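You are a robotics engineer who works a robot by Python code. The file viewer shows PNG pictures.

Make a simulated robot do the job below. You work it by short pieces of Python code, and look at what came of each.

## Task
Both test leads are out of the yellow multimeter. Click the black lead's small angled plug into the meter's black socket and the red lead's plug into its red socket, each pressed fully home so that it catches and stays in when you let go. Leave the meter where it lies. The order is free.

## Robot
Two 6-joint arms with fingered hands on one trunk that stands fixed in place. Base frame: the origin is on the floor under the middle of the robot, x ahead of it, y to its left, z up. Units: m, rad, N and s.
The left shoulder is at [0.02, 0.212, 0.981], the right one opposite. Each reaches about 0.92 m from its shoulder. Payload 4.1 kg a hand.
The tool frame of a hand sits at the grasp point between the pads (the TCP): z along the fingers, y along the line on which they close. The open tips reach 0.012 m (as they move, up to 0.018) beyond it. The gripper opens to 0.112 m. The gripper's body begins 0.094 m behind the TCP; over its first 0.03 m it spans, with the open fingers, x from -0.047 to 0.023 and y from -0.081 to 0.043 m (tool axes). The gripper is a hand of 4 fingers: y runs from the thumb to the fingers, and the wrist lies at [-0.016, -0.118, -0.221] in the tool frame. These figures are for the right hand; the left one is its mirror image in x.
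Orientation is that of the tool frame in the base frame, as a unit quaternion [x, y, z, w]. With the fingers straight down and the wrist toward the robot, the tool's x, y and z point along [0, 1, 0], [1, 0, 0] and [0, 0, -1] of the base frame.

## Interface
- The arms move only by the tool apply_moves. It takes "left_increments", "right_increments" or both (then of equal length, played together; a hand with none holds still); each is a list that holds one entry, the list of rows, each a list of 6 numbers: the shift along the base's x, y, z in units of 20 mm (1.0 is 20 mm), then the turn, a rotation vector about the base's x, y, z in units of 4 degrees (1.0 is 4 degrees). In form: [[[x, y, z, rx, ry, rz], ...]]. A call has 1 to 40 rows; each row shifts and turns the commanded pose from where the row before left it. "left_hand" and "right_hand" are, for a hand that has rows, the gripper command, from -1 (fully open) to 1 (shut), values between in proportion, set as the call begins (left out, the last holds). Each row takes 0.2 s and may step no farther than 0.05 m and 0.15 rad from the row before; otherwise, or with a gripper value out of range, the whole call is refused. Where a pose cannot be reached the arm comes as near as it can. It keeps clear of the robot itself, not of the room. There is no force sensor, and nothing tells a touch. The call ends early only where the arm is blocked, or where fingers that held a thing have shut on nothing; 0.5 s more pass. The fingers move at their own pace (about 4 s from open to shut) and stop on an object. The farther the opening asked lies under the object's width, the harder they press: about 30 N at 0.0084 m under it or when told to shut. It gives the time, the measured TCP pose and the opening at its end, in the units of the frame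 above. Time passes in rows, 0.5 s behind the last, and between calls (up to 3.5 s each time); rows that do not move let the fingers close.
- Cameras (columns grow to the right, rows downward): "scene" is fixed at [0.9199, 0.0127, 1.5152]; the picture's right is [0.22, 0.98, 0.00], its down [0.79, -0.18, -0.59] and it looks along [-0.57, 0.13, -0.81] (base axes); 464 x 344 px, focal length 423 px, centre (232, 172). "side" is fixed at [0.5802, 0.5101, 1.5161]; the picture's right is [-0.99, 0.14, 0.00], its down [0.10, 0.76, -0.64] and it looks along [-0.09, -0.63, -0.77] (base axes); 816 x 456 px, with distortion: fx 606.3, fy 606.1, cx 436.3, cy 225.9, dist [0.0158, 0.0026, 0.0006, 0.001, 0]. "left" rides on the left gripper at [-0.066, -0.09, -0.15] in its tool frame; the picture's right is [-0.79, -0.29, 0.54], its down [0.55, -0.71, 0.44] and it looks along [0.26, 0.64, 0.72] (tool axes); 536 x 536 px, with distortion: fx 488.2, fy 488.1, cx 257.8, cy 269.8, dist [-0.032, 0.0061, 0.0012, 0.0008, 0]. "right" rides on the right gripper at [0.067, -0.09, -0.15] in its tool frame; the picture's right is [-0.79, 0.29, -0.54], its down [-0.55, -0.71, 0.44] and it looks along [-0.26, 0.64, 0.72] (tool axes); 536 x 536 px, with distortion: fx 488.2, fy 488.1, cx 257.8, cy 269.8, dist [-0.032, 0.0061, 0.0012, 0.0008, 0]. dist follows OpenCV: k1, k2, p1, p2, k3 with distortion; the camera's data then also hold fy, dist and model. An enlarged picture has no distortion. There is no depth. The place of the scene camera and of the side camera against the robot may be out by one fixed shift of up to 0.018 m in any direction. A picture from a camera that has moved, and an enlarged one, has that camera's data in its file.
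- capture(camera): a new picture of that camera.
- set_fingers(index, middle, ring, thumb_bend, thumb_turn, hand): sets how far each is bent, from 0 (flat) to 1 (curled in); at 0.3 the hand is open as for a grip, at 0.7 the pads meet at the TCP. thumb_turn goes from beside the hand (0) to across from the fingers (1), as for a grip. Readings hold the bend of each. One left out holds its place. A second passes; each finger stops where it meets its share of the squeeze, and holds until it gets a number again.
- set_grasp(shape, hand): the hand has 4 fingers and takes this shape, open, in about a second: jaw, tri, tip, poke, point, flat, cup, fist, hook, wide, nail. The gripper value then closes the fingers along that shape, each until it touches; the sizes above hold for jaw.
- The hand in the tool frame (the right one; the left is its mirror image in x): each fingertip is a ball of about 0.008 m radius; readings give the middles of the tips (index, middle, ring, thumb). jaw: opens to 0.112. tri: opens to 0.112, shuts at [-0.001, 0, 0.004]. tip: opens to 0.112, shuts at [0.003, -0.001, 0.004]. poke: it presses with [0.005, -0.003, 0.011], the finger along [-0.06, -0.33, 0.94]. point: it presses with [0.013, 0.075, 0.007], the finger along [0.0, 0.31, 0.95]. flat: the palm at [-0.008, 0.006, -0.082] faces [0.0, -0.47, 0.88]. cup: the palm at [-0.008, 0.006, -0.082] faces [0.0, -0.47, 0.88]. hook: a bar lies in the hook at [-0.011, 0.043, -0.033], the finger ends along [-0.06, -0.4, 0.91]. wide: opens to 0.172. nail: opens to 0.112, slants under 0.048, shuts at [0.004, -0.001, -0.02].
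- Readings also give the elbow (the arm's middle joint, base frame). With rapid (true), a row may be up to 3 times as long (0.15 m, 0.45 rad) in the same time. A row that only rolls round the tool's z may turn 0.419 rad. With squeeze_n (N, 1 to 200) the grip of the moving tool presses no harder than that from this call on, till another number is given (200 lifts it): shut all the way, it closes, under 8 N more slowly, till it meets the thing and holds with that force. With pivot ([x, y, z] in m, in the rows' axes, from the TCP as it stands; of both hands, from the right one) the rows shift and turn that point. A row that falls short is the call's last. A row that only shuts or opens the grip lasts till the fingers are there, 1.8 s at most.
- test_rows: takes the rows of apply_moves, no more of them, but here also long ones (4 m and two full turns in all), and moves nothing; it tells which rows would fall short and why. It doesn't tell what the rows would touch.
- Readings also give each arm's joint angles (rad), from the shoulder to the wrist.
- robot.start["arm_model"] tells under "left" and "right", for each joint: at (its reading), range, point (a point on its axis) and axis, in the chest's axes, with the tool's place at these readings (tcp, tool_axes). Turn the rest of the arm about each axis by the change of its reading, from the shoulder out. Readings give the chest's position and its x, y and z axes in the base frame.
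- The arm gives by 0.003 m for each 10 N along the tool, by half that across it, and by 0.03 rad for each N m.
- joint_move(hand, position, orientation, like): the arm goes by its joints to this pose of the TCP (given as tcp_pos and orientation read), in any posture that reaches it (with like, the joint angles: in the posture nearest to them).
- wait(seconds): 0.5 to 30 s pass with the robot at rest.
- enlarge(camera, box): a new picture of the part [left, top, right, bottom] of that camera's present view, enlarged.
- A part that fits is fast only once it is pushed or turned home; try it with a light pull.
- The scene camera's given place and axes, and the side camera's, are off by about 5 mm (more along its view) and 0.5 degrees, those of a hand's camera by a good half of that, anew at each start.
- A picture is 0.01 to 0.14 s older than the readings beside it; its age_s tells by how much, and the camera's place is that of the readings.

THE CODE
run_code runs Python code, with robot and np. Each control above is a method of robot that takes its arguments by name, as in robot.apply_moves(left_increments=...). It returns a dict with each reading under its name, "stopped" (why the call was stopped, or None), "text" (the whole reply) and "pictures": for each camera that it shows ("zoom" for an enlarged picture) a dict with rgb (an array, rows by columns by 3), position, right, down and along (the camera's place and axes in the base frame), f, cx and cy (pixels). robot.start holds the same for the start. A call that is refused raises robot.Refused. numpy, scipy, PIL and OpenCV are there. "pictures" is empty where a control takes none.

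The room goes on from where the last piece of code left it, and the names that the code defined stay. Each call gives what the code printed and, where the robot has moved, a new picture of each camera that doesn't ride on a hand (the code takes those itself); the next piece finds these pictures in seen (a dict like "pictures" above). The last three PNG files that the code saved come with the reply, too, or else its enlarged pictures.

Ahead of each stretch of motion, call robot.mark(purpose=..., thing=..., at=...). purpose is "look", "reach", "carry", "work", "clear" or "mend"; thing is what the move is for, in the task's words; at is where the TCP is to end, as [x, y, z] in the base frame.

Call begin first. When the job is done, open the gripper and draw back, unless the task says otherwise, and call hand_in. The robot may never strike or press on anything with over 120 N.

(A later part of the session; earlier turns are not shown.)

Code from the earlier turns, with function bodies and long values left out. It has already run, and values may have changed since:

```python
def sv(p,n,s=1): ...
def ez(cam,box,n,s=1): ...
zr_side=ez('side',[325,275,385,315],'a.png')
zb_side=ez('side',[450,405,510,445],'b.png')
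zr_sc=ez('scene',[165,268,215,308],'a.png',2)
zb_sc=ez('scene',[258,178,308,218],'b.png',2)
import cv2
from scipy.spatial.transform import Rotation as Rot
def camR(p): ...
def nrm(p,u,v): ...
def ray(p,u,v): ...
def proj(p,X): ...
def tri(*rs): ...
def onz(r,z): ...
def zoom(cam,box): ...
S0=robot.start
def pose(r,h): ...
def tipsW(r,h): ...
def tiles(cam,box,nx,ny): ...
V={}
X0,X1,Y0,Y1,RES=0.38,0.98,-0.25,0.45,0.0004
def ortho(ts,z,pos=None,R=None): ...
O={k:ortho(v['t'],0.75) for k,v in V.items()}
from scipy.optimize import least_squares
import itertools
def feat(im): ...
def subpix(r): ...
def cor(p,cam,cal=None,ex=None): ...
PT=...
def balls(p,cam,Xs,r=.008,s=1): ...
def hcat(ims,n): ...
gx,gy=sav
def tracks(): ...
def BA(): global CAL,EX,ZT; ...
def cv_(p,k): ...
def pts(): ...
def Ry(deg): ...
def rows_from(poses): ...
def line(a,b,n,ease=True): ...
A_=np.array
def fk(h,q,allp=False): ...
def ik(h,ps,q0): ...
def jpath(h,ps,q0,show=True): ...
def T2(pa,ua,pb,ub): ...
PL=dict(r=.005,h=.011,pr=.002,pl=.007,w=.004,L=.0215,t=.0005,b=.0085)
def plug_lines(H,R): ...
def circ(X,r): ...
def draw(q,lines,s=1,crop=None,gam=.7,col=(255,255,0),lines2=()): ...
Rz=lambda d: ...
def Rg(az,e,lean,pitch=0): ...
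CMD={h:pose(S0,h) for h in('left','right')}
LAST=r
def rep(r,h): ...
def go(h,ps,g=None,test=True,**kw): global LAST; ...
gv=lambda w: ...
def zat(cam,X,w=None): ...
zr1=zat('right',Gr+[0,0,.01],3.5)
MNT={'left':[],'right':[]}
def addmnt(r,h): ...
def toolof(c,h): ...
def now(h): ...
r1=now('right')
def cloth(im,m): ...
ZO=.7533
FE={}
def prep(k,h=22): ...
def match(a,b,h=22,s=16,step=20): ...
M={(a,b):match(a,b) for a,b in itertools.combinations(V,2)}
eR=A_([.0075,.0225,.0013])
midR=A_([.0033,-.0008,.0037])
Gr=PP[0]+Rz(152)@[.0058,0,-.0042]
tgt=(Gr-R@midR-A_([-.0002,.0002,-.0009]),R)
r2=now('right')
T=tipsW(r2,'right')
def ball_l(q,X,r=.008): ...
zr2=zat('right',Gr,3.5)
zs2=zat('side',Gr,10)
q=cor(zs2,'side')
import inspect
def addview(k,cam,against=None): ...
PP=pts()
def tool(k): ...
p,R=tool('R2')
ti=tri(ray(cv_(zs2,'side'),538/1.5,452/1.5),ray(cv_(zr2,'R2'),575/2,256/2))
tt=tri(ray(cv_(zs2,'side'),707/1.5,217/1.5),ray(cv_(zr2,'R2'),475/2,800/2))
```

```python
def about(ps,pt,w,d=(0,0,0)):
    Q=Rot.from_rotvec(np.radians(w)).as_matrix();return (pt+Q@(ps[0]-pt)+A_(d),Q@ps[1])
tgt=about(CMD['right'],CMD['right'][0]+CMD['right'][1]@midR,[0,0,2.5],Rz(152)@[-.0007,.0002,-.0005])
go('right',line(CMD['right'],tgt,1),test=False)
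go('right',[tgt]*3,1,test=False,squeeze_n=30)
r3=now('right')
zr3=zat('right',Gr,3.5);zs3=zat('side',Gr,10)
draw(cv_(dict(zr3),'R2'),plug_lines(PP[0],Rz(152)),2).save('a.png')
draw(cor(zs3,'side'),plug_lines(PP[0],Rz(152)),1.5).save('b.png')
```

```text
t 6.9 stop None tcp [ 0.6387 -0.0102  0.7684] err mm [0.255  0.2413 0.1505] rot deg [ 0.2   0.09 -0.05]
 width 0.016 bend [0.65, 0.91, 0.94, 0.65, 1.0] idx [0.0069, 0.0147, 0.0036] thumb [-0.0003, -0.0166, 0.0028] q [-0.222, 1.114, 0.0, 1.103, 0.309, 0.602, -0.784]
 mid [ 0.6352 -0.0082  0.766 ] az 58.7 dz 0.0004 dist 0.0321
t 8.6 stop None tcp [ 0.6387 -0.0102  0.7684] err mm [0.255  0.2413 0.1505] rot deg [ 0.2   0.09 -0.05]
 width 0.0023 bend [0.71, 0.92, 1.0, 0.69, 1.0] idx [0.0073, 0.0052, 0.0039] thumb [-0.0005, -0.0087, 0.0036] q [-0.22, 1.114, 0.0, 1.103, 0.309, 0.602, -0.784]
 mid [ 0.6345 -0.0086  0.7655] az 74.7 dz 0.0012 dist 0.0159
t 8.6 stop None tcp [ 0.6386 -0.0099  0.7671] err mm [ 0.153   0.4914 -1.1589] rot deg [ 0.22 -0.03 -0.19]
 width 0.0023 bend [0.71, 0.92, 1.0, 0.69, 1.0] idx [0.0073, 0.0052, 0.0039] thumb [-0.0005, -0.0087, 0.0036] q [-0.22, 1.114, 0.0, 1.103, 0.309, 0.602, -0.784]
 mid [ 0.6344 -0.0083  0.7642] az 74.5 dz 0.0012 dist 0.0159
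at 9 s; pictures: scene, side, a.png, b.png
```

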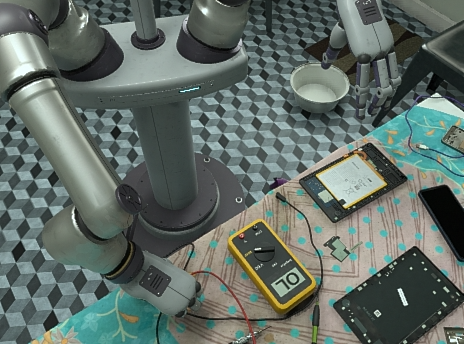

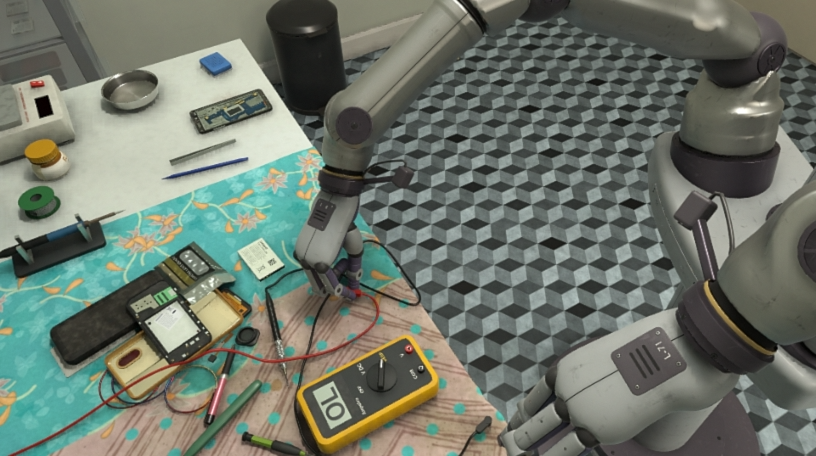

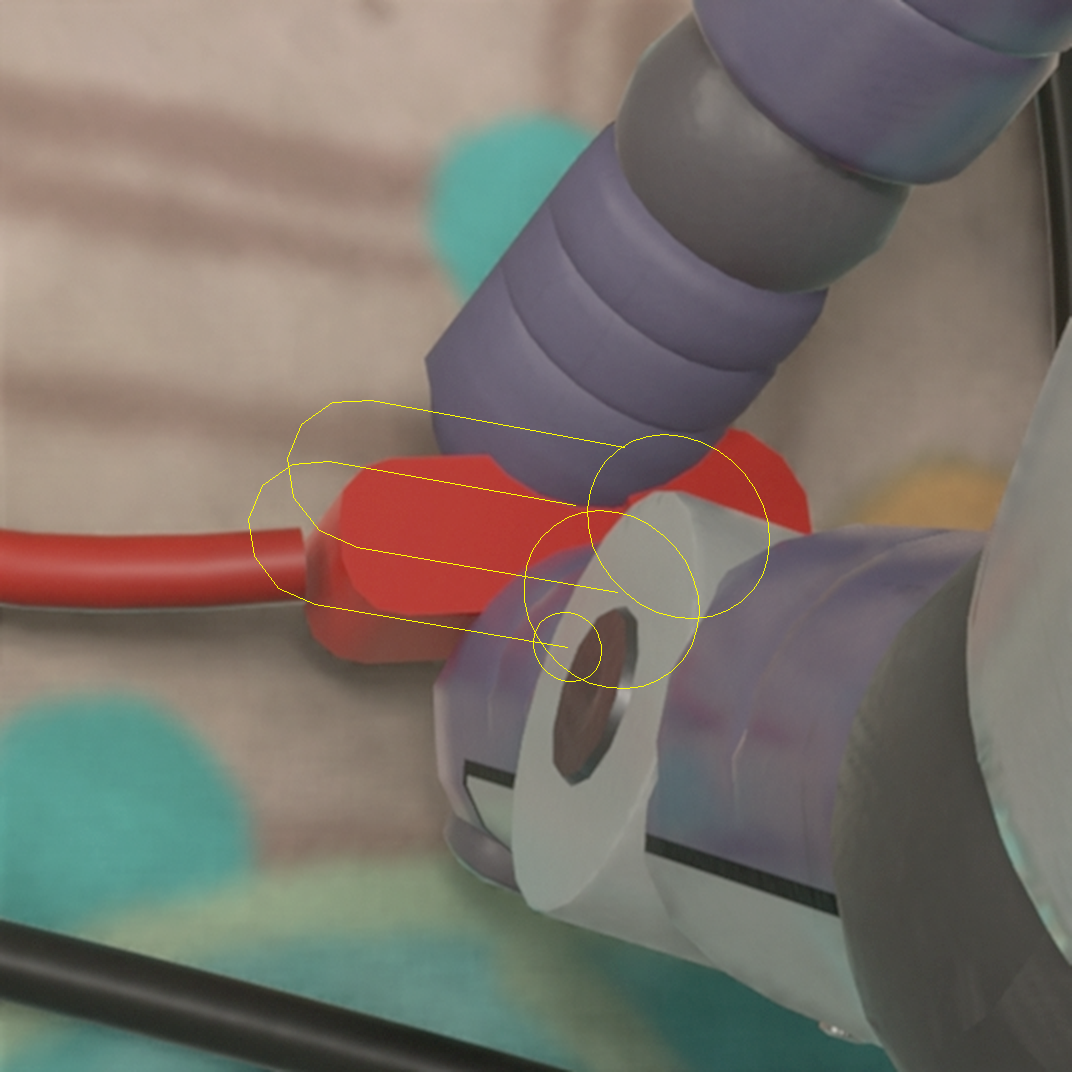

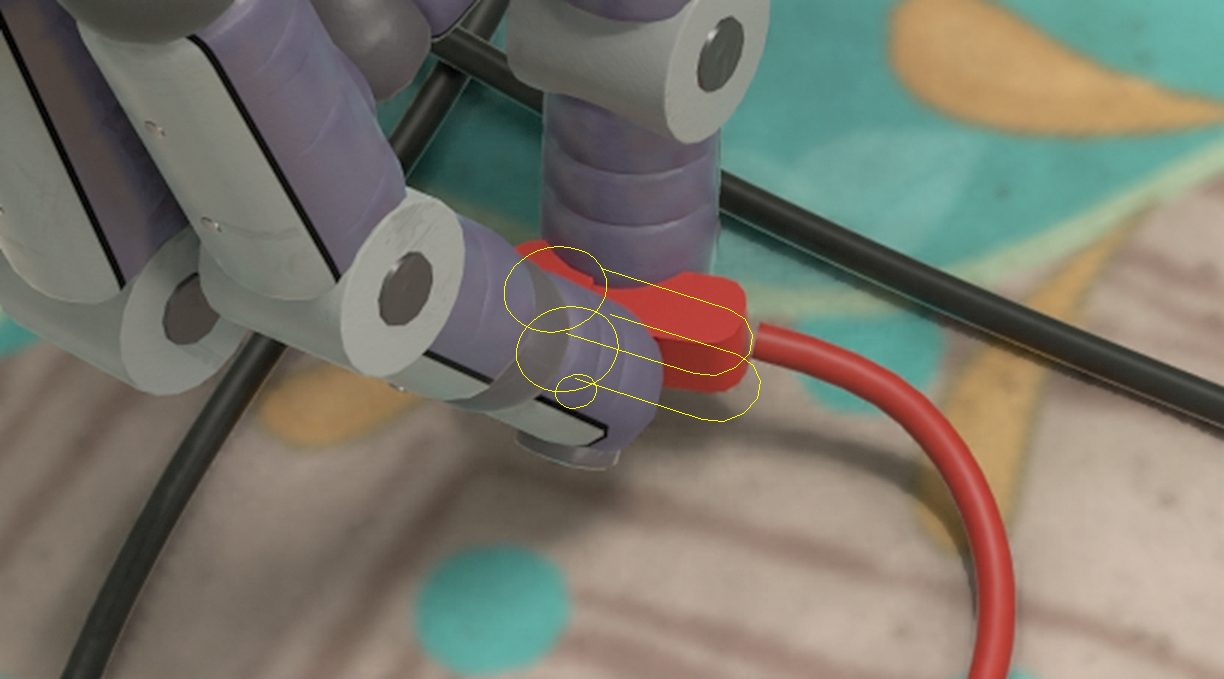

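```python
addview('R3','right');BA();PP=pts()
zr3=zat('right',Gr,3.5);zs3=zat('side',Gr,10)
PL.update(L=.0203,cr=.003)
def outline(g):
    t=np.linspace(0,np.pi/2,7);c=g['cr']
    a=np.c_[g['L']-c+c*np.sin(t),-g['w']+c-c*np.cos(t)];na=np.c_[np.sin(t),-np.cos(t)]
    xs=np.linspace(.0035,g['L']-c,16)[:-1];s=np.c_[xs,0*xs-g['w']];ns=np.c_[0*xs,0*xs-1]
    P=np.vstack([s,a]);N=np.vstack([ns,na]);P=np.vstack([P,P[::-1]*[1,-1]]);N=np.vstack([N,N[::-1]*[1,-1]])
    return np.c_[P,0*P[:,0]],np.c_[N,0*N[:,0]]
def plug_lines(H,R,g=None):
    g=g or PL;c=circ(np.zeros(3),1);o,_=outline(g)
    return [l@R.T+H for l in(c*g['r'],c*g['r']-[0,0,g['h']],c*g['pr']-[0,0,g['h']+g['pl']],o-[0,0,g['t']],o-[0,0,g['b']])]
def samples(g):
    o,n=outline(g);t=np.linspace(0,2*np.pi,40,endpoint=False);c=np.c_[np.cos(t),np.sin(t),0*t]
    P=np.vstack([o-[0,0,g['t']],o-[0,0,g['b']],c*g['r'],c*g['r']-[0,0,g['h']],c[::2]*g['pr']-[0,0,g['h']+g['pl']]]);N=np.vstack([n,n,c,c,c[::2]])
    K=np.r_[[0]*len(o),[1]*len(o),[2]*40,[3]*40,[4]*20];return P,N,K
def inside(X,g):
    x,y,z=X[...,0],X[...,1],X[...,2];e=.0002
    return ((np.hypot(x,y)<g['r']-e)&(z<-e)&(z>-g['h']+e))|((x>0)&(x<g['L']-.0012)&(abs(y)<g['w']-e)&(z<-g['t']-e)&(z>-g['b']+e)&(np.hypot(np.maximum(x-g['L']+g['cr'],0),np.maximum(abs(y)-g['w']+g['cr'],0))<g['cr']-e))
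from scipy.ndimage import map_coordinates
def fitplug(views,H,R,rng=(.0012,.0007,.0004,.0003),dims=(),prior=None):
    g=dict(PL)
    ims=[cv2.GaussianBlur((np.asarray(q['rgb']).astype('f4')/255)**.7*255,(0,0),1.0) for q,_ in views]
    for rg in rng:
        P,N,K=samples(g);obs=[]
        for (q,polys),im in zip(views,ims):
            v=R.T@(q['position']-H);dist=np.linalg.norm(v);v/=dist;sc=q['f']/dist
            vis=~inside(P[:,None]+v*np.linspace(.0005,.03,60)[:,None],g).any(1)&((K==0)|(K==2)|(N@v>.08))
            W=P@R.T+H;u=proj(q,W);tg=proj(q,W+1e-4*np.cross([0,0,1],N)@R.T)-u;tg/=np.linalg.norm(tg,axis=1,keepdims=True);nn=tg[:,::-1]*[1,-1]
            for poly in polys:vis&=A_([cv2.pointPolygonTest(A_(poly,'f4'),(float(a),float(b)),True)<-3 for a,b in u])
            s=np.arange(-rg*sc-1,rg*sc+1.01,.25);ids=[];tg_=[]
            for i in np.where(vis)[0]:
                xy=u[i]+s[:,None]*nn[i]-.5
                pr=np.stack([map_coordinates(im[...,c],[xy[:,1],xy[:,0]],order=1,mode='nearest') for c in range(3)],1)
                gr=np.linalg.norm(pr[4:]-pr[:-4],axis=1);j=gr.argmax()
                if gr[j]<1.5 or j in(0,len(gr)-1):continue
                ids.append(i);tg_.append(u[i]+s[j+2]*nn[i])
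            obs.append((q,A_(ids),A_(tg_),nn[ids],sc))
        def f(x):
            g2=dict(g)
            for k,d in zip(dims,x[6:]):g2[k]+=d
            P2=samples(g2)[0];R2=Rot.from_rotvec(x[3:6]*100).as_matrix()@R
            r=[((proj(q,P2[i]@R2.T+H+x[:3])-t)*n).sum(1)/sc/.0001 for q,i,t,n,sc in obs if len(i)>1]
            if prior is not None:r+=[(H+x[:3]-prior[0])/prior[2],Rot.from_matrix(R2@prior[1].T).as_rotvec()/prior[3]]
            return np.concatenate(r+[x/.003])
        so=least_squares(f,np.zeros(6+len(dims)),x_scale=.001,loss='cauchy',diff_step=None);x=so.x
        H=H+x[:3];R=Rot.from_rotvec(x[3:6]*100).as_matrix()@R
        for k,d in zip(dims,x[6:]):g[k]+=d
    print('n',[len(o[1]) for o in obs],'med mm',np.median(abs(so.fun))*.1,'H',H,'yaw,pitch,roll',Rot.from_matrix(R).as_euler('ZYX',degrees=True).round(1),'tip',H-R[:,2]*(g['h']+g['pl']),{k:round(g[k],5) for k in dims})
    return H,R,g
th2=A_([[320,800],[400,640],[570,610],[700,650],[1072,630],[1072,1072],[320,1072]])/2
H0,R0_,g=fitplug([(cv_(zr2,'R2'),[th2]),(cor(zr_side,'side'),[]),(cor(zr_sc,'scene'),[])],PP[0],Rz(152),rng=(.0006,.0004,.0003),dims=('r','h','w','L','cr','t','b','pl'))
Hb,Rb,g2=fitplug([(cor(zb_side,'side'),[]),(cor(zb_sc,'scene'),[])],PP[1],Rz(35),rng=(.0006,.0004,.0003),dims=('r','h','w','L','cr','t','b','pl'))
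R3=Rz(163);H3=PP[0]+[.0005,-.001,0]
draw(cv_(zr3,'R3'),plug_lines(H3,R3),2).save('a.png');draw(cor(zs3,'side'),plug_lines(H3,R3),1.5).save('b.png')
draw(cv_(zr2,'R2'),plug_lines(H0,R0_,g),2,(Gr,.02)).save('c.png')
```

```text
{'scene': 24, 'side': 31, 'L0': 34, 'R0': 22, 'R1': 52, 'R2': 75}
scene [-0.0065  0.0002  0.0043 -0.0057  0.0065 -0.0042] [0.0018 0.0015 0.0023 0.0009 0.0016 0.0019]
side [ 0.0016 -0.0025  0.0068  0.0049 -0.0025  0.0002] [0.0016 0.0013 0.0021 0.0007 0.0016 0.0018]
left [-0.0025 -0.0005  0.0013  0.0018 -0.0018  0.003 ] [0.0014 0.0012 0.0014 0.0021 0.0021 0.0022]
right [-0.0005  0.0015  0.0062 -0.0029 -0.0061 -0.0004] [0.0013 0.0013 0.0013 0.0014 0.0016 0.0019]
shift [-0.0026 -0.0053 -0.0027] table 0.7517380109792072 0.0014050443759363732 prior chi2 29.06573024106531 93
{'L0': array([-0.0003, -0.0001,  0.0001,  0.0004, -0.0005,  0.0007]), 'R0': array([0.0003, 0.0004, 0.0004, 0.0001, 0.0003, 0.001 ]), 'R1': array([ 0.0003, -0.0004, -0.0007,  0.0002, -0.0005, -0.0007]), 'R2': array([-0.0001,  0.0002,  0.0009, -0.0009, -0.0004,  0.0005]), 'R3': array([-0.0006,  0.    , -0.0002, -0.0002, -0.0009, -0.0008])}
n 812 ray mm [0.0246 0.0906] dz [-0.0004 -0.      0.0013] floor [-0.  0.] [0.0001 0.0001]
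(array([ 0.639 , -0.0105,  0.7695]), [0.0002, 0.0002])
(array([0.4733, 0.2097, 0.7694]), [0.0001, 0.0001])
(array([0.562 , 0.1101, 0.7941]), [0.0, 0.0])
(array([0.5495, 0.1396, 0.7941]), [0.0, 0.0])
(array([ 0.6128, -0.025 ,  0.7906]), [0.0, 0.0])
(array([ 0.639 , -0.0104,  0.7698]), [0.0, 0.0])
n [101, 124, 112] med mm 0.0338317157639614 H [ 0.639  -0.0105  0.7697] yaw,pitch,roll [152.3   0.1  -2.6] tip [ 0.6394 -0.0098  0.7515] {'r': np.float64(0.00498), 'h': np.float64(0.0107), 'w': np.float64(0.00408), 'L': np.float64(0.02008), 'cr': np.float64(0.00327), 't': np.float64(0.00105), 'b': np.float64(0.0091), 'pl': np.float64(0.00753)}
n [113, 121] med mm 0.026765406878833255 H [0.4733 0.2097 0.7697] yaw,pitch,roll [35.1 -0.8  0.3] tip [0.4734 0.2099 0.7517] {'r': np.float64(0.00496), 'h': np.float64(0.01072), 'w': np.float64(0.00407), 'L': np.float64(0.02007), 'cr': np.float64(0.00322), 't': np.float64(0.00108), 'b': np.float64(0.00905), 'pl': np.float64(0.00736)}
at 9 s; pictures: a.png, b.png, c.png
```

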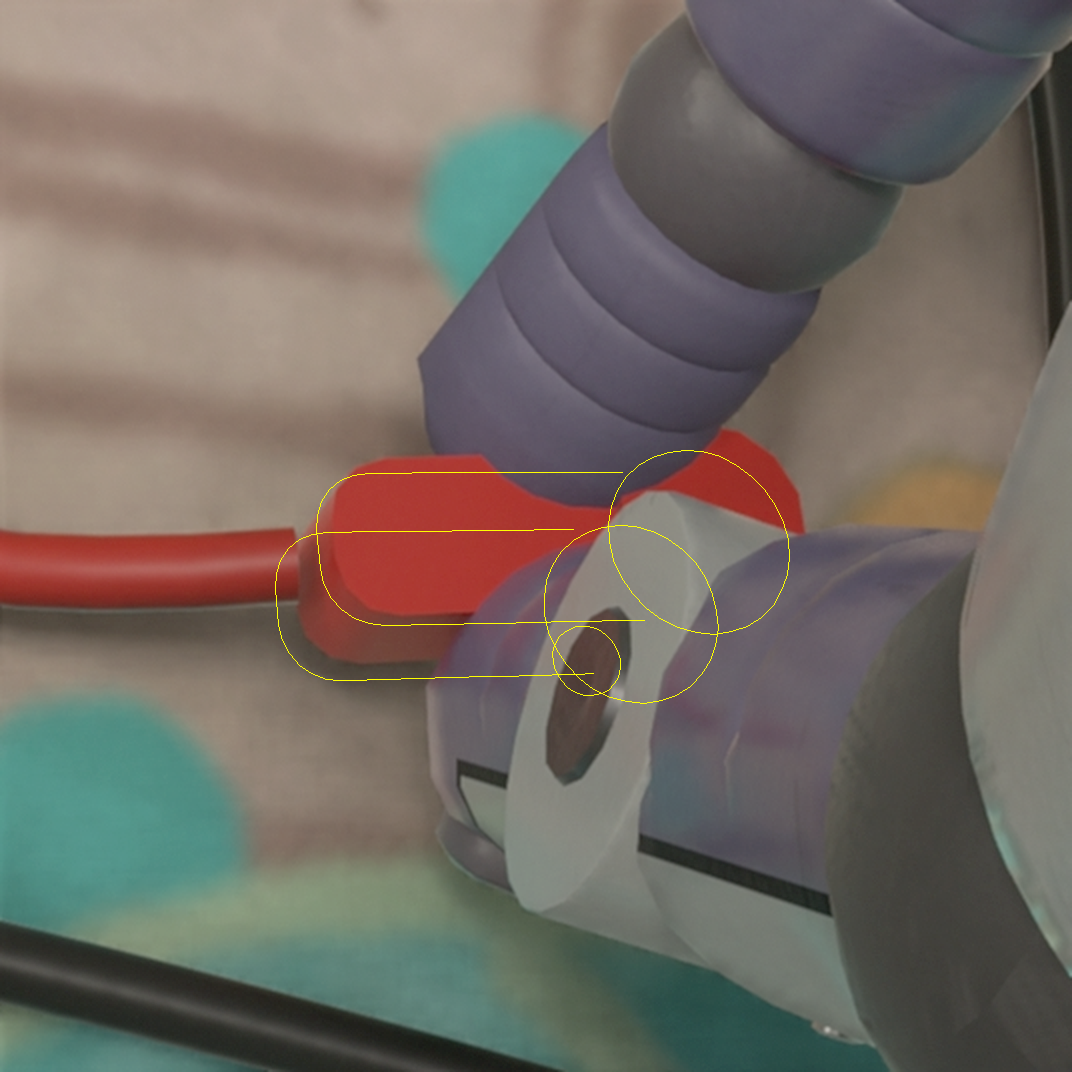

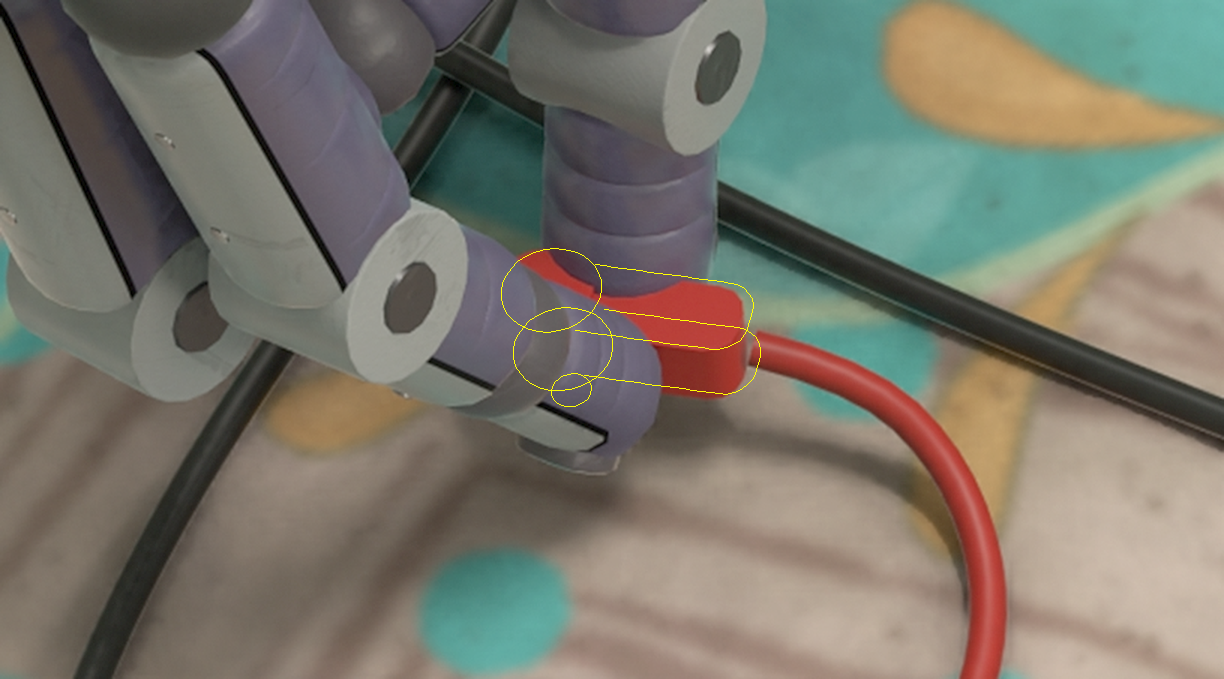

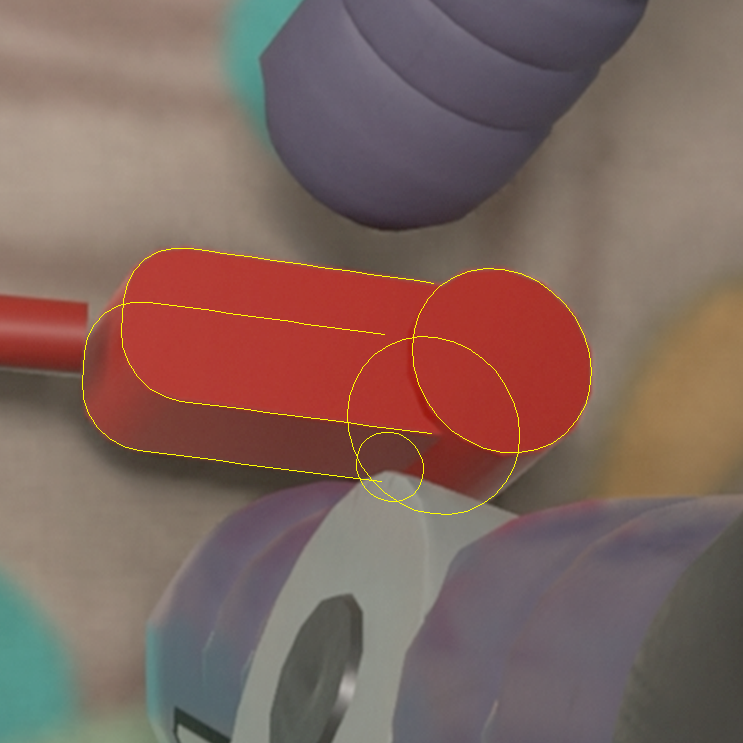

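```python
for k in('r','h','w','L','cr','t','b','pl'):PL[k]=(g[k]+g2[k])/2
oc_h=[A_([[410,360],[430,455],[485,455],[560,510],[625,500],[690,465],[725,428],[850,250],[600,100]])/2,A_([[425,690],[450,635],[510,575],[590,540],[650,488],[700,493],[805,530],[1072,520],[1072,1072],[425,1072]])/2,A_([[0,520],[310,520],[310,608],[0,608]])/2]
oc_s=[A_([[400,180],[520,255],[640,320],[665,360],[660,430],[600,480],[400,480]])/1.5,A_([[540,50],[540,245],[590,295],[650,300],[700,280],[720,270],[720,50]])/1.5,A_([[742,325],[900,325],[900,370],[742,370]])/1.5]
H3,R3,_=fitplug([(cv_(zr3,'R3'),oc_h),(cor(zs3,'side'),oc_s)],PP[0]+[.001,-.0003,.0008],Rz(163))
pT,RT=tool('R3');INH=(RT.T@(H3-pT),RT.T@R3);print(INH,'tool err',(pT-CMD['right'][0])*1e3)
for i in(0,3):print(R3.T@(pT+RT@A_(LAST['right_fingertips'][i])-H3))
hcat([draw(cv_(zr3,'R3'),plug_lines(H3,R3),2,(Gr,.02)),draw(cor(zs3,'side'),plug_lines(H3,R3),2.5,(Gr,.02))],'a.png')
def tool_for(Hw,Rw,inh):
    R=Rw@inh[1].T;return Hw-R@inh[0],R
def carry(h,tgt,n,lift,pitch,lead=.12):
    a=CMD[h];w=Rot.from_matrix(tgt[1]@a[1].T).as_rotvec();ps=[];sm=lambda t:(lambda u:u*u*(3-2*u))(np.clip(t,0,1))
    for t in np.linspace(0,1,n+1):
        s=sm((t-lead)/(1-lead));s2=sm((t-lead*.6)/(1-lead*.6))
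        p=a[0]+(tgt[0]-a[0])*s;p[2]=a[0][2]+(tgt[0][2]+lift-a[0][2])*sm(t/.42)-lift*sm((t-.6)/.4)
        R=Rot.from_rotvec(w*s2).as_matrix()@a[1]@Rot.from_euler('x',pitch(s2),degrees=True).as_matrix()
        ps.append((p,R))
    return ps
LEN=PL['h']+PL['pl']
tgt=tool_for(PP[2]+[0,0,LEN+.012],Rz(22),INH)
ps=carry('right',tgt,30,.015,lambda s:14*np.sin(np.pi*min(s/.6,1)**.8))
jpath('right',ps,LAST['right_joint angles'])
rw=A_(rows_from(ps));print(np.linalg.norm(rw[:,3:],axis=1).max()*np.radians(4))
print(robot.test_rows(right_increments=[rows_from(ps+[(tgt[0]-[0,0,.026],tgt[1])])])['text'])
```

```text
n [37, 31] med mm 0.03333128689299885 H [ 0.6403 -0.0108  0.7706] yaw,pitch,roll [164.    1.2  -2.9] tip [ 0.641  -0.0101  0.7524] {}
(array([-0.0017,  0.0009, -0.0041]), array([[ 0.8532, -0.4771,  0.2108],
       [-0.4741, -0.8779, -0.0677],
       [ 0.2174, -0.0422, -0.9752]])) tool err [-0.619   0.6664 -1.3122]
[ 0.0074 -0.0084 -0.0062]
[ 0.0072  0.0076 -0.0066]
[ 0.6384 -0.0104  0.7682] 46 [-0.22  1.12  1.1   0.3   0.6  -0.78] 0.0 
[ 0.6384 -0.0104  0.7695] 46 [-0.22  1.11  1.1   0.3   0.6  -0.78] 0.0 
[ 0.6384 -0.0104  0.7728] 46 [-0.22  1.11  1.1   0.3   0.61 -0.77] 0.0 
[ 0.6384 -0.0104  0.7779] 46 [-0.23  1.1   1.1   0.28  0.62 -0.74] 0.0 
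[ 0.6384 -0.0104  0.7843] 44 [-0.24  1.1   1.1   0.23  0.63 -0.67] 0.0 
[ 0.6378 -0.0095  0.7917] 43 [-0.26  1.09  1.1   0.17  0.64 -0.57] 0.0 
[ 0.6367 -0.0076  0.7996] 40 [-0.28  1.08  1.1   0.1   0.65 -0.44] 0.0 
[ 0.6351 -0.0049  0.8076] 36 [-0.3   1.07  1.11  0.02  0.67 -0.31] 0.0 
[ 0.633  -0.0014  0.8153] 32 [-0.32  1.06  1.12 -0.05  0.68 -0.16] 0.0 
[0.6304 0.0027 0.8223] 27 [-0.34  1.05  1.14 -0.12  0.67  0.  ] 0.0 
[0.6275 0.0075 0.8283] 21 [-0.37  1.03  1.19 -0.19  0.66  0.18] 0.0 
[0.6243 0.0128 0.8327] 15 [-0.39  1.01  1.25 -0.29  0.62  0.38] 0.0 
[0.6208 0.0186 0.8353] 8 [-0.41  0.98  1.34 -0.42  0.56  0.63] 0.0 
[0.617  0.0248 0.8357] 1 [-0.43  0.95  1.46 -0.62  0.49  0.96] 0.0 
[0.6131 0.0312 0.8357] -7 [-0.44  0.92  1.59 -0.92  0.45  1.39] 0.0 
[0.609  0.0379 0.8357] -15 [-0.46  0.91  1.68 -1.2   0.47  1.81] 0.0 
[0.6049 0.0448 0.8357] -23 [-0.49  0.91  1.73 -1.37  0.56  2.12] 0.0 
[0.6007 0.0516 0.8357] -32 [-0.54  0.94  1.74 -1.42  0.68  2.33] 0.0 
[0.5965 0.0585 0.8357] -40 [-0.6   0.97  1.72 -1.38  0.81  2.46] 0.0 
[0.5924 0.0653 0.8354] -47 [-0.65  1.01  1.65 -1.27  0.9   2.5 ] 0.0 
[0.5884 0.0719 0.8346] -54 [-0.68  1.06  1.56 -1.16  0.99  2.53] 0.0 
[0.5845 0.0783 0.8334] -61 [-0.71  1.11  1.47 -1.07  1.08  2.57] 0.0 
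[0.5808 0.0843 0.8318] -68 [-0.74  1.16  1.37 -0.98  1.17  2.6 ] 0.0 
[0.5774 0.0899 0.8301] -74 [-0.75  1.21  1.26 -0.91  1.26  2.63] 0.0 
[0.5743 0.095  0.8282] -79 [-0.77  1.26  1.16 -0.86  1.35  2.65] 0.0 
[0.5716 0.0996 0.8263] -84 [-0.77  1.31  1.05 -0.81  1.43  2.68] 0.0 
[0.5692 0.1034 0.8246] -88 [-0.78  1.36  0.94 -0.77  1.5   2.69] 0.0 
[0.5673 0.1066 0.823 ] -92 [-0.78  1.4   0.85 -0.74  1.56  2.71] 0.0 
[0.5658 0.109  0.8218] -94 [-0.79  1.44  0.76 -0.72  1.62  2.71] 0.0 
[0.5649 0.1105 0.821 ] -96 [-0.79  1.47  0.7  -0.71  1.66  2.71] 0.0 
[0.5646 0.111  0.8207] -96 [-0.79  1.48  0.67 -0.71  1.67  2.71] 0.0 
0.15361755011231654
every row is in reach
right fingertips at the last pose, as now bent (base frame): [[0.571, 0.104, 0.792], [0.547, 0.125, 0.83], [0.528, 0.135, 0.846], [0.565, 0.12, 0.792]]
at 9 s; pictures: scene, side, a.png
```

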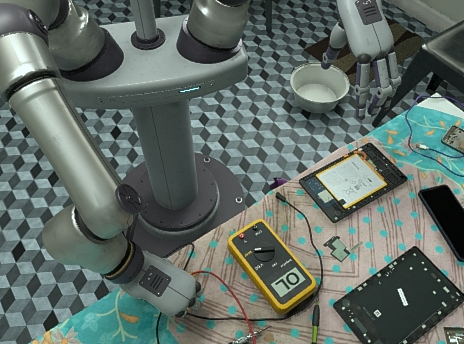

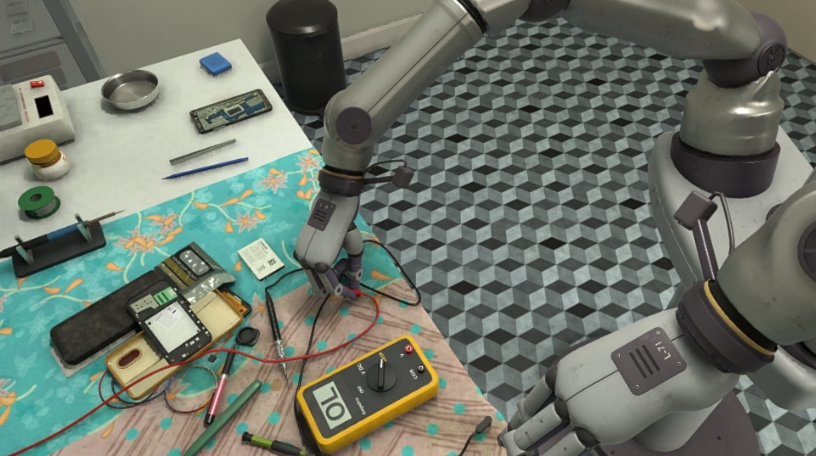

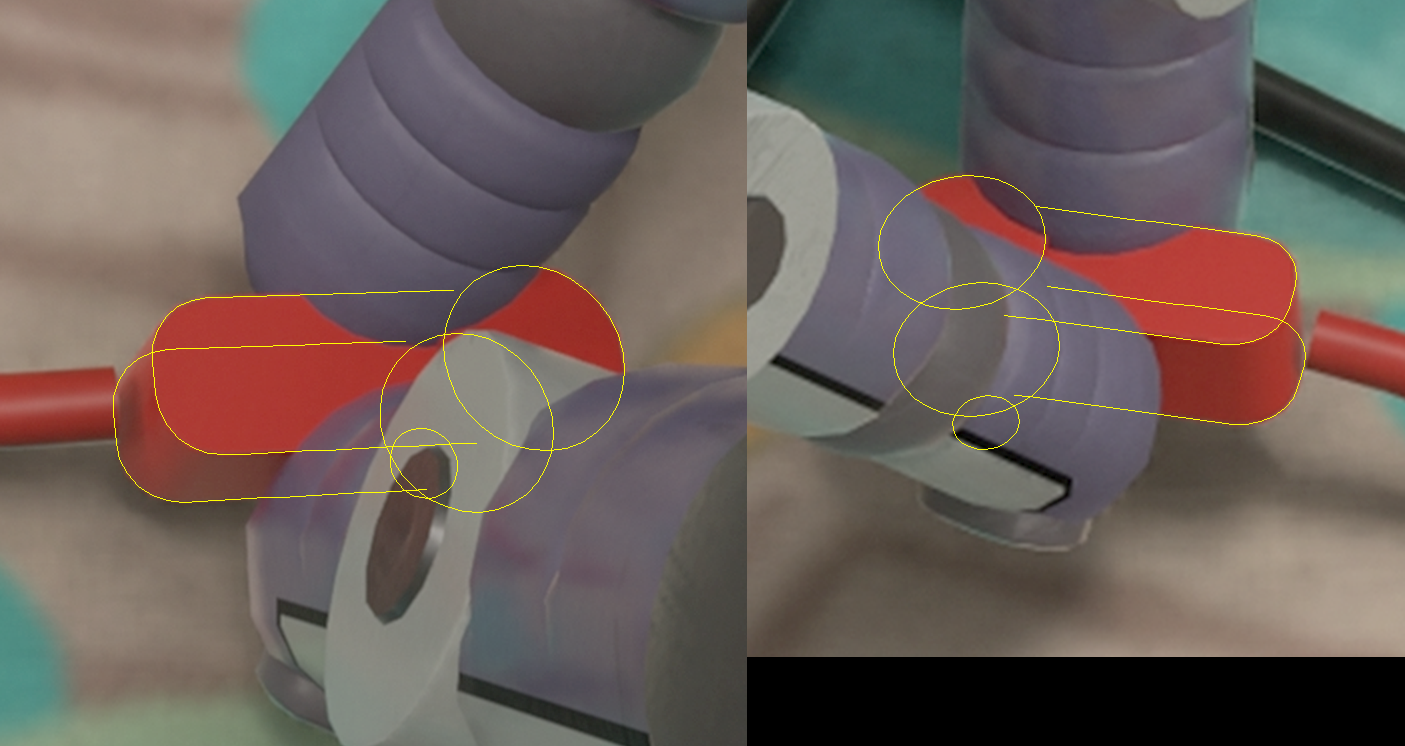

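```python
tgt=tool_for(PP[2]+[0,0,LEN+.010]-A_([-.0005,.0005,-.0012]),Rz(22),INH)
ps=carry('right',tgt,32,.015,lambda s:14*np.sin(np.pi*min(s/.6,1)**.8))
robot.mark(purpose='carry',thing="red lead's plug to the red socket",at=tgt[0].tolist())
go('right',ps)
r4=now('right');p4,Rt4=pose(r4,'right');H4=p4+Rt4@INH[0];R4=Rt4@INH[1]
zr4=zat('right',H4+R4@[.006,0,-.012],3.5);zc4=zat('scene',H4-[0,0,.012],9);zs4=zat('side',H4-[0,0,.012],10)
sk=lambda i:[circ(PP[i],.005),circ(PP[i],.0022)]
draw(cor(zr4,'right'),plug_lines(H4,R4),2,lines2=sk(2)+sk(3)).save('a.png')
hcat([draw(cor(zc4,'scene'),plug_lines(H4,R4),2,lines2=sk(2)+sk(3)),draw(cor(zs4,'side'),plug_lines(H4,R4),1,lines2=sk(2)+sk(3))],'b.png')
sv(robot.capture(camera='right')['pictures']['right'],'c.png')
```

```text
t 15.5 stop None tcp [0.5644 0.1106 0.8192] err mm [-0.7084  0.1337 -0.706 ] rot deg [0.02 0.21 0.22]
 width 0.0018 bend [0.71, 1.0, 1.0, 0.69, 1.0] idx [0.007, 0.0074, 0.0036] thumb [-0.0005, -0.0087, 0.0036] q [-0.785, 1.473, 0.0, 0.689, -0.709, 1.662, 2.712]
 mid [0.5684 0.111  0.8164] az -71.8 dz 0.0005 dist 0.0178
t 15.5 stop None tcp [0.566  0.1115 0.8177] err mm [ 0.9131  1.012  -2.2441] rot deg [-0.05  0.23  0.28]
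 width 0.0018 bend [0.71, 1.0, 1.0, 0.69, 1.0] idx [0.007, 0.0074, 0.0036] thumb [-0.0005, -0.0087, 0.0036] q [-0.785, 1.473, 0.0, 0.689, -0.709, 1.662, 2.712]
 mid [0.57   0.1119 0.8149] az -71.7 dz 0.0005 dist 0.0178
at 15 s; pictures: scene, side, a.png, b.png, c.png
```

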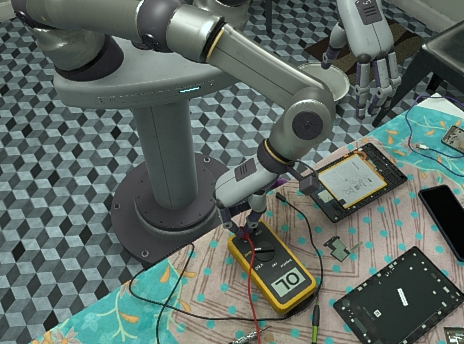

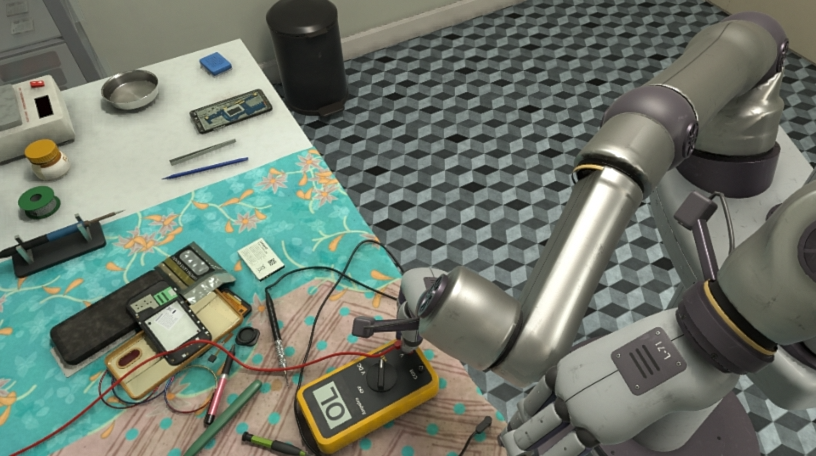

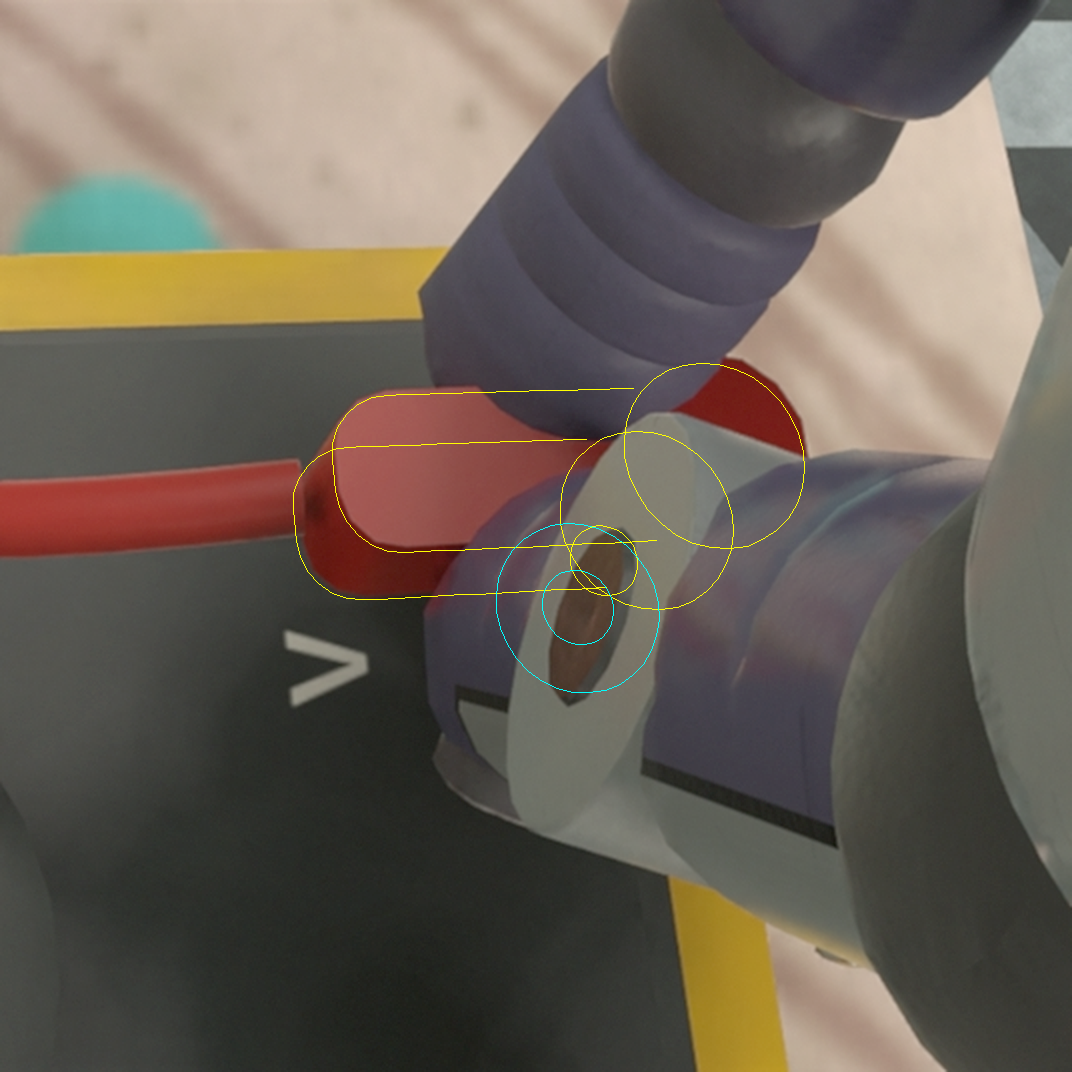

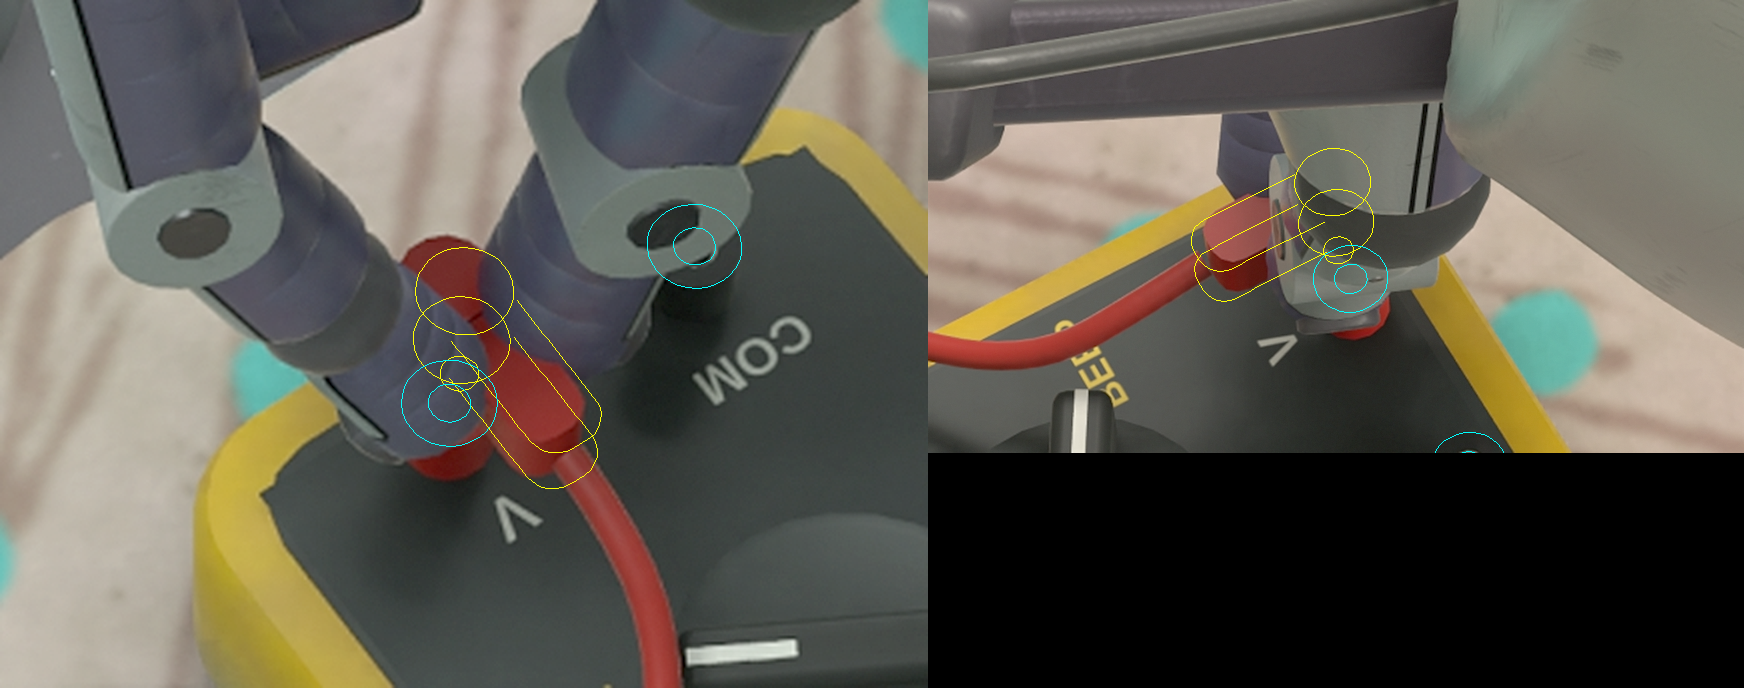

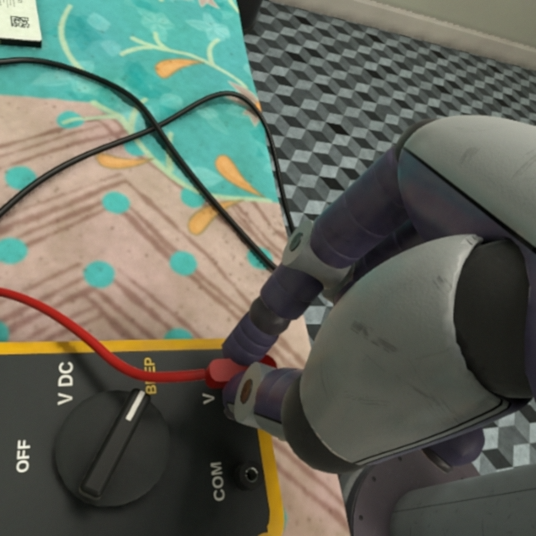

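```python
r4=now('right')
addview('R4','right');BA();PP=pts()
zr4=zat('right',H4+R4@[.006,0,-.012],3.5);zc4=zat('scene',H4-[0,0,.012],9);zs4=zat('side',H4-[0,0,.012],10);zk4=zat('right',PP[3],6)
pT,RT=tool('R4');H4=pT+RT@INH[0];R4=RT@INH[1];print('tool err',(pT-CMD['right'][0])*1e3,H4)
hcat([draw(cv_(zr4,'R4'),plug_lines(H4,R4),2),draw(cv_(zk4,'R4'),sk(3))],'a.png')
hcat([draw(cor(zc4,'scene'),plug_lines(H4,R4),2),draw(cor(zs4,'side'),plug_lines(H4,R4),1)],'b.png')
```

```text
t 15.5 stop None tcp [0.566  0.1115 0.8177] err mm [ 0.9131  1.012  -2.2441] rot deg [-0.05  0.23  0.28]
 width 0.0018 bend [0.71, 1.0, 1.0, 0.69, 1.0] idx [0.007, 0.0074, 0.0036] thumb [-0.0005, -0.0087, 0.0036] q [-0.785, 1.473, 0.0, 0.689, -0.709, 1.662, 2.712]
 mid [0.57   0.1119 0.8149] az -71.7 dz 0.0005 dist 0.0178
{'scene': 89, 'side': 152, 'L0': 0, 'R0': 102, 'R1': 17, 'R2': 14, 'R3': 8}
scene [-0.0063  0.0007  0.0036 -0.0058  0.0066 -0.0047] [0.001  0.0012 0.0018 0.0008 0.0014 0.0017]
side [ 0.0013 -0.0024  0.0064  0.0048 -0.0031  0.0001] [0.0012 0.001  0.0018 0.0006 0.0015 0.0016]
left [-0.0028 -0.0009  0.0016  0.0017 -0.002   0.0028] [0.0012 0.0009 0.0014 0.0021 0.0021 0.0022]
right [ 0.      0.0011  0.0066 -0.003  -0.0059 -0.0006] [0.0007 0.0008 0.0012 0.0013 0.0014 0.0018]
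shift [-0.0021 -0.0052 -0.0026] table 0.7516817502328429 0.0013781546707215132 prior chi2 30.5420138915077 99
{'L0': array([-0.0003, -0.0001,  0.0001,  0.0004, -0.0005,  0.0007]), 'R0': array([0.0001, 0.0002, 0.0004, 0.0004, 0.0001, 0.001 ]), 'R1': array([ 0.0003, -0.0003, -0.0007,  0.0004, -0.0006, -0.0008]), 'R2': array([-0.0001,  0.0003,  0.001 , -0.0008, -0.0005,  0.0005]), 'R3': array([-0.0006,  0.0002, -0.0001,  0.    , -0.001 , -0.0008]), 'R4': array([ 0.0003, -0.0003, -0.0003, -0.0008,  0.0006, -0.0001])}
n 963 ray mm [0.0295 0.1076] dz [-0.0004 -0.      0.0015] floor [-0.  0.] [0.0001 0.0001]
(array([ 0.6399, -0.0103,  0.7694]), [0.0002, 0.0002])
(array([0.474 , 0.2098, 0.7694]), [0.0001, 0.0001])
(array([0.5627, 0.1102, 0.7941]), [0.0, 0.0])
(array([0.5503, 0.1398, 0.794 ]), [0.0, 0.0])
(array([ 0.6136, -0.0249,  0.7906]), [0.0, 0.0])
(array([ 0.6398, -0.0102,  0.7697]), [0.0, 0.0])
tool err [ 0.6312  1.0166 -1.791 ] [0.5631 0.1106 0.8217]
at 15 s; pictures: a.png, b.png
```

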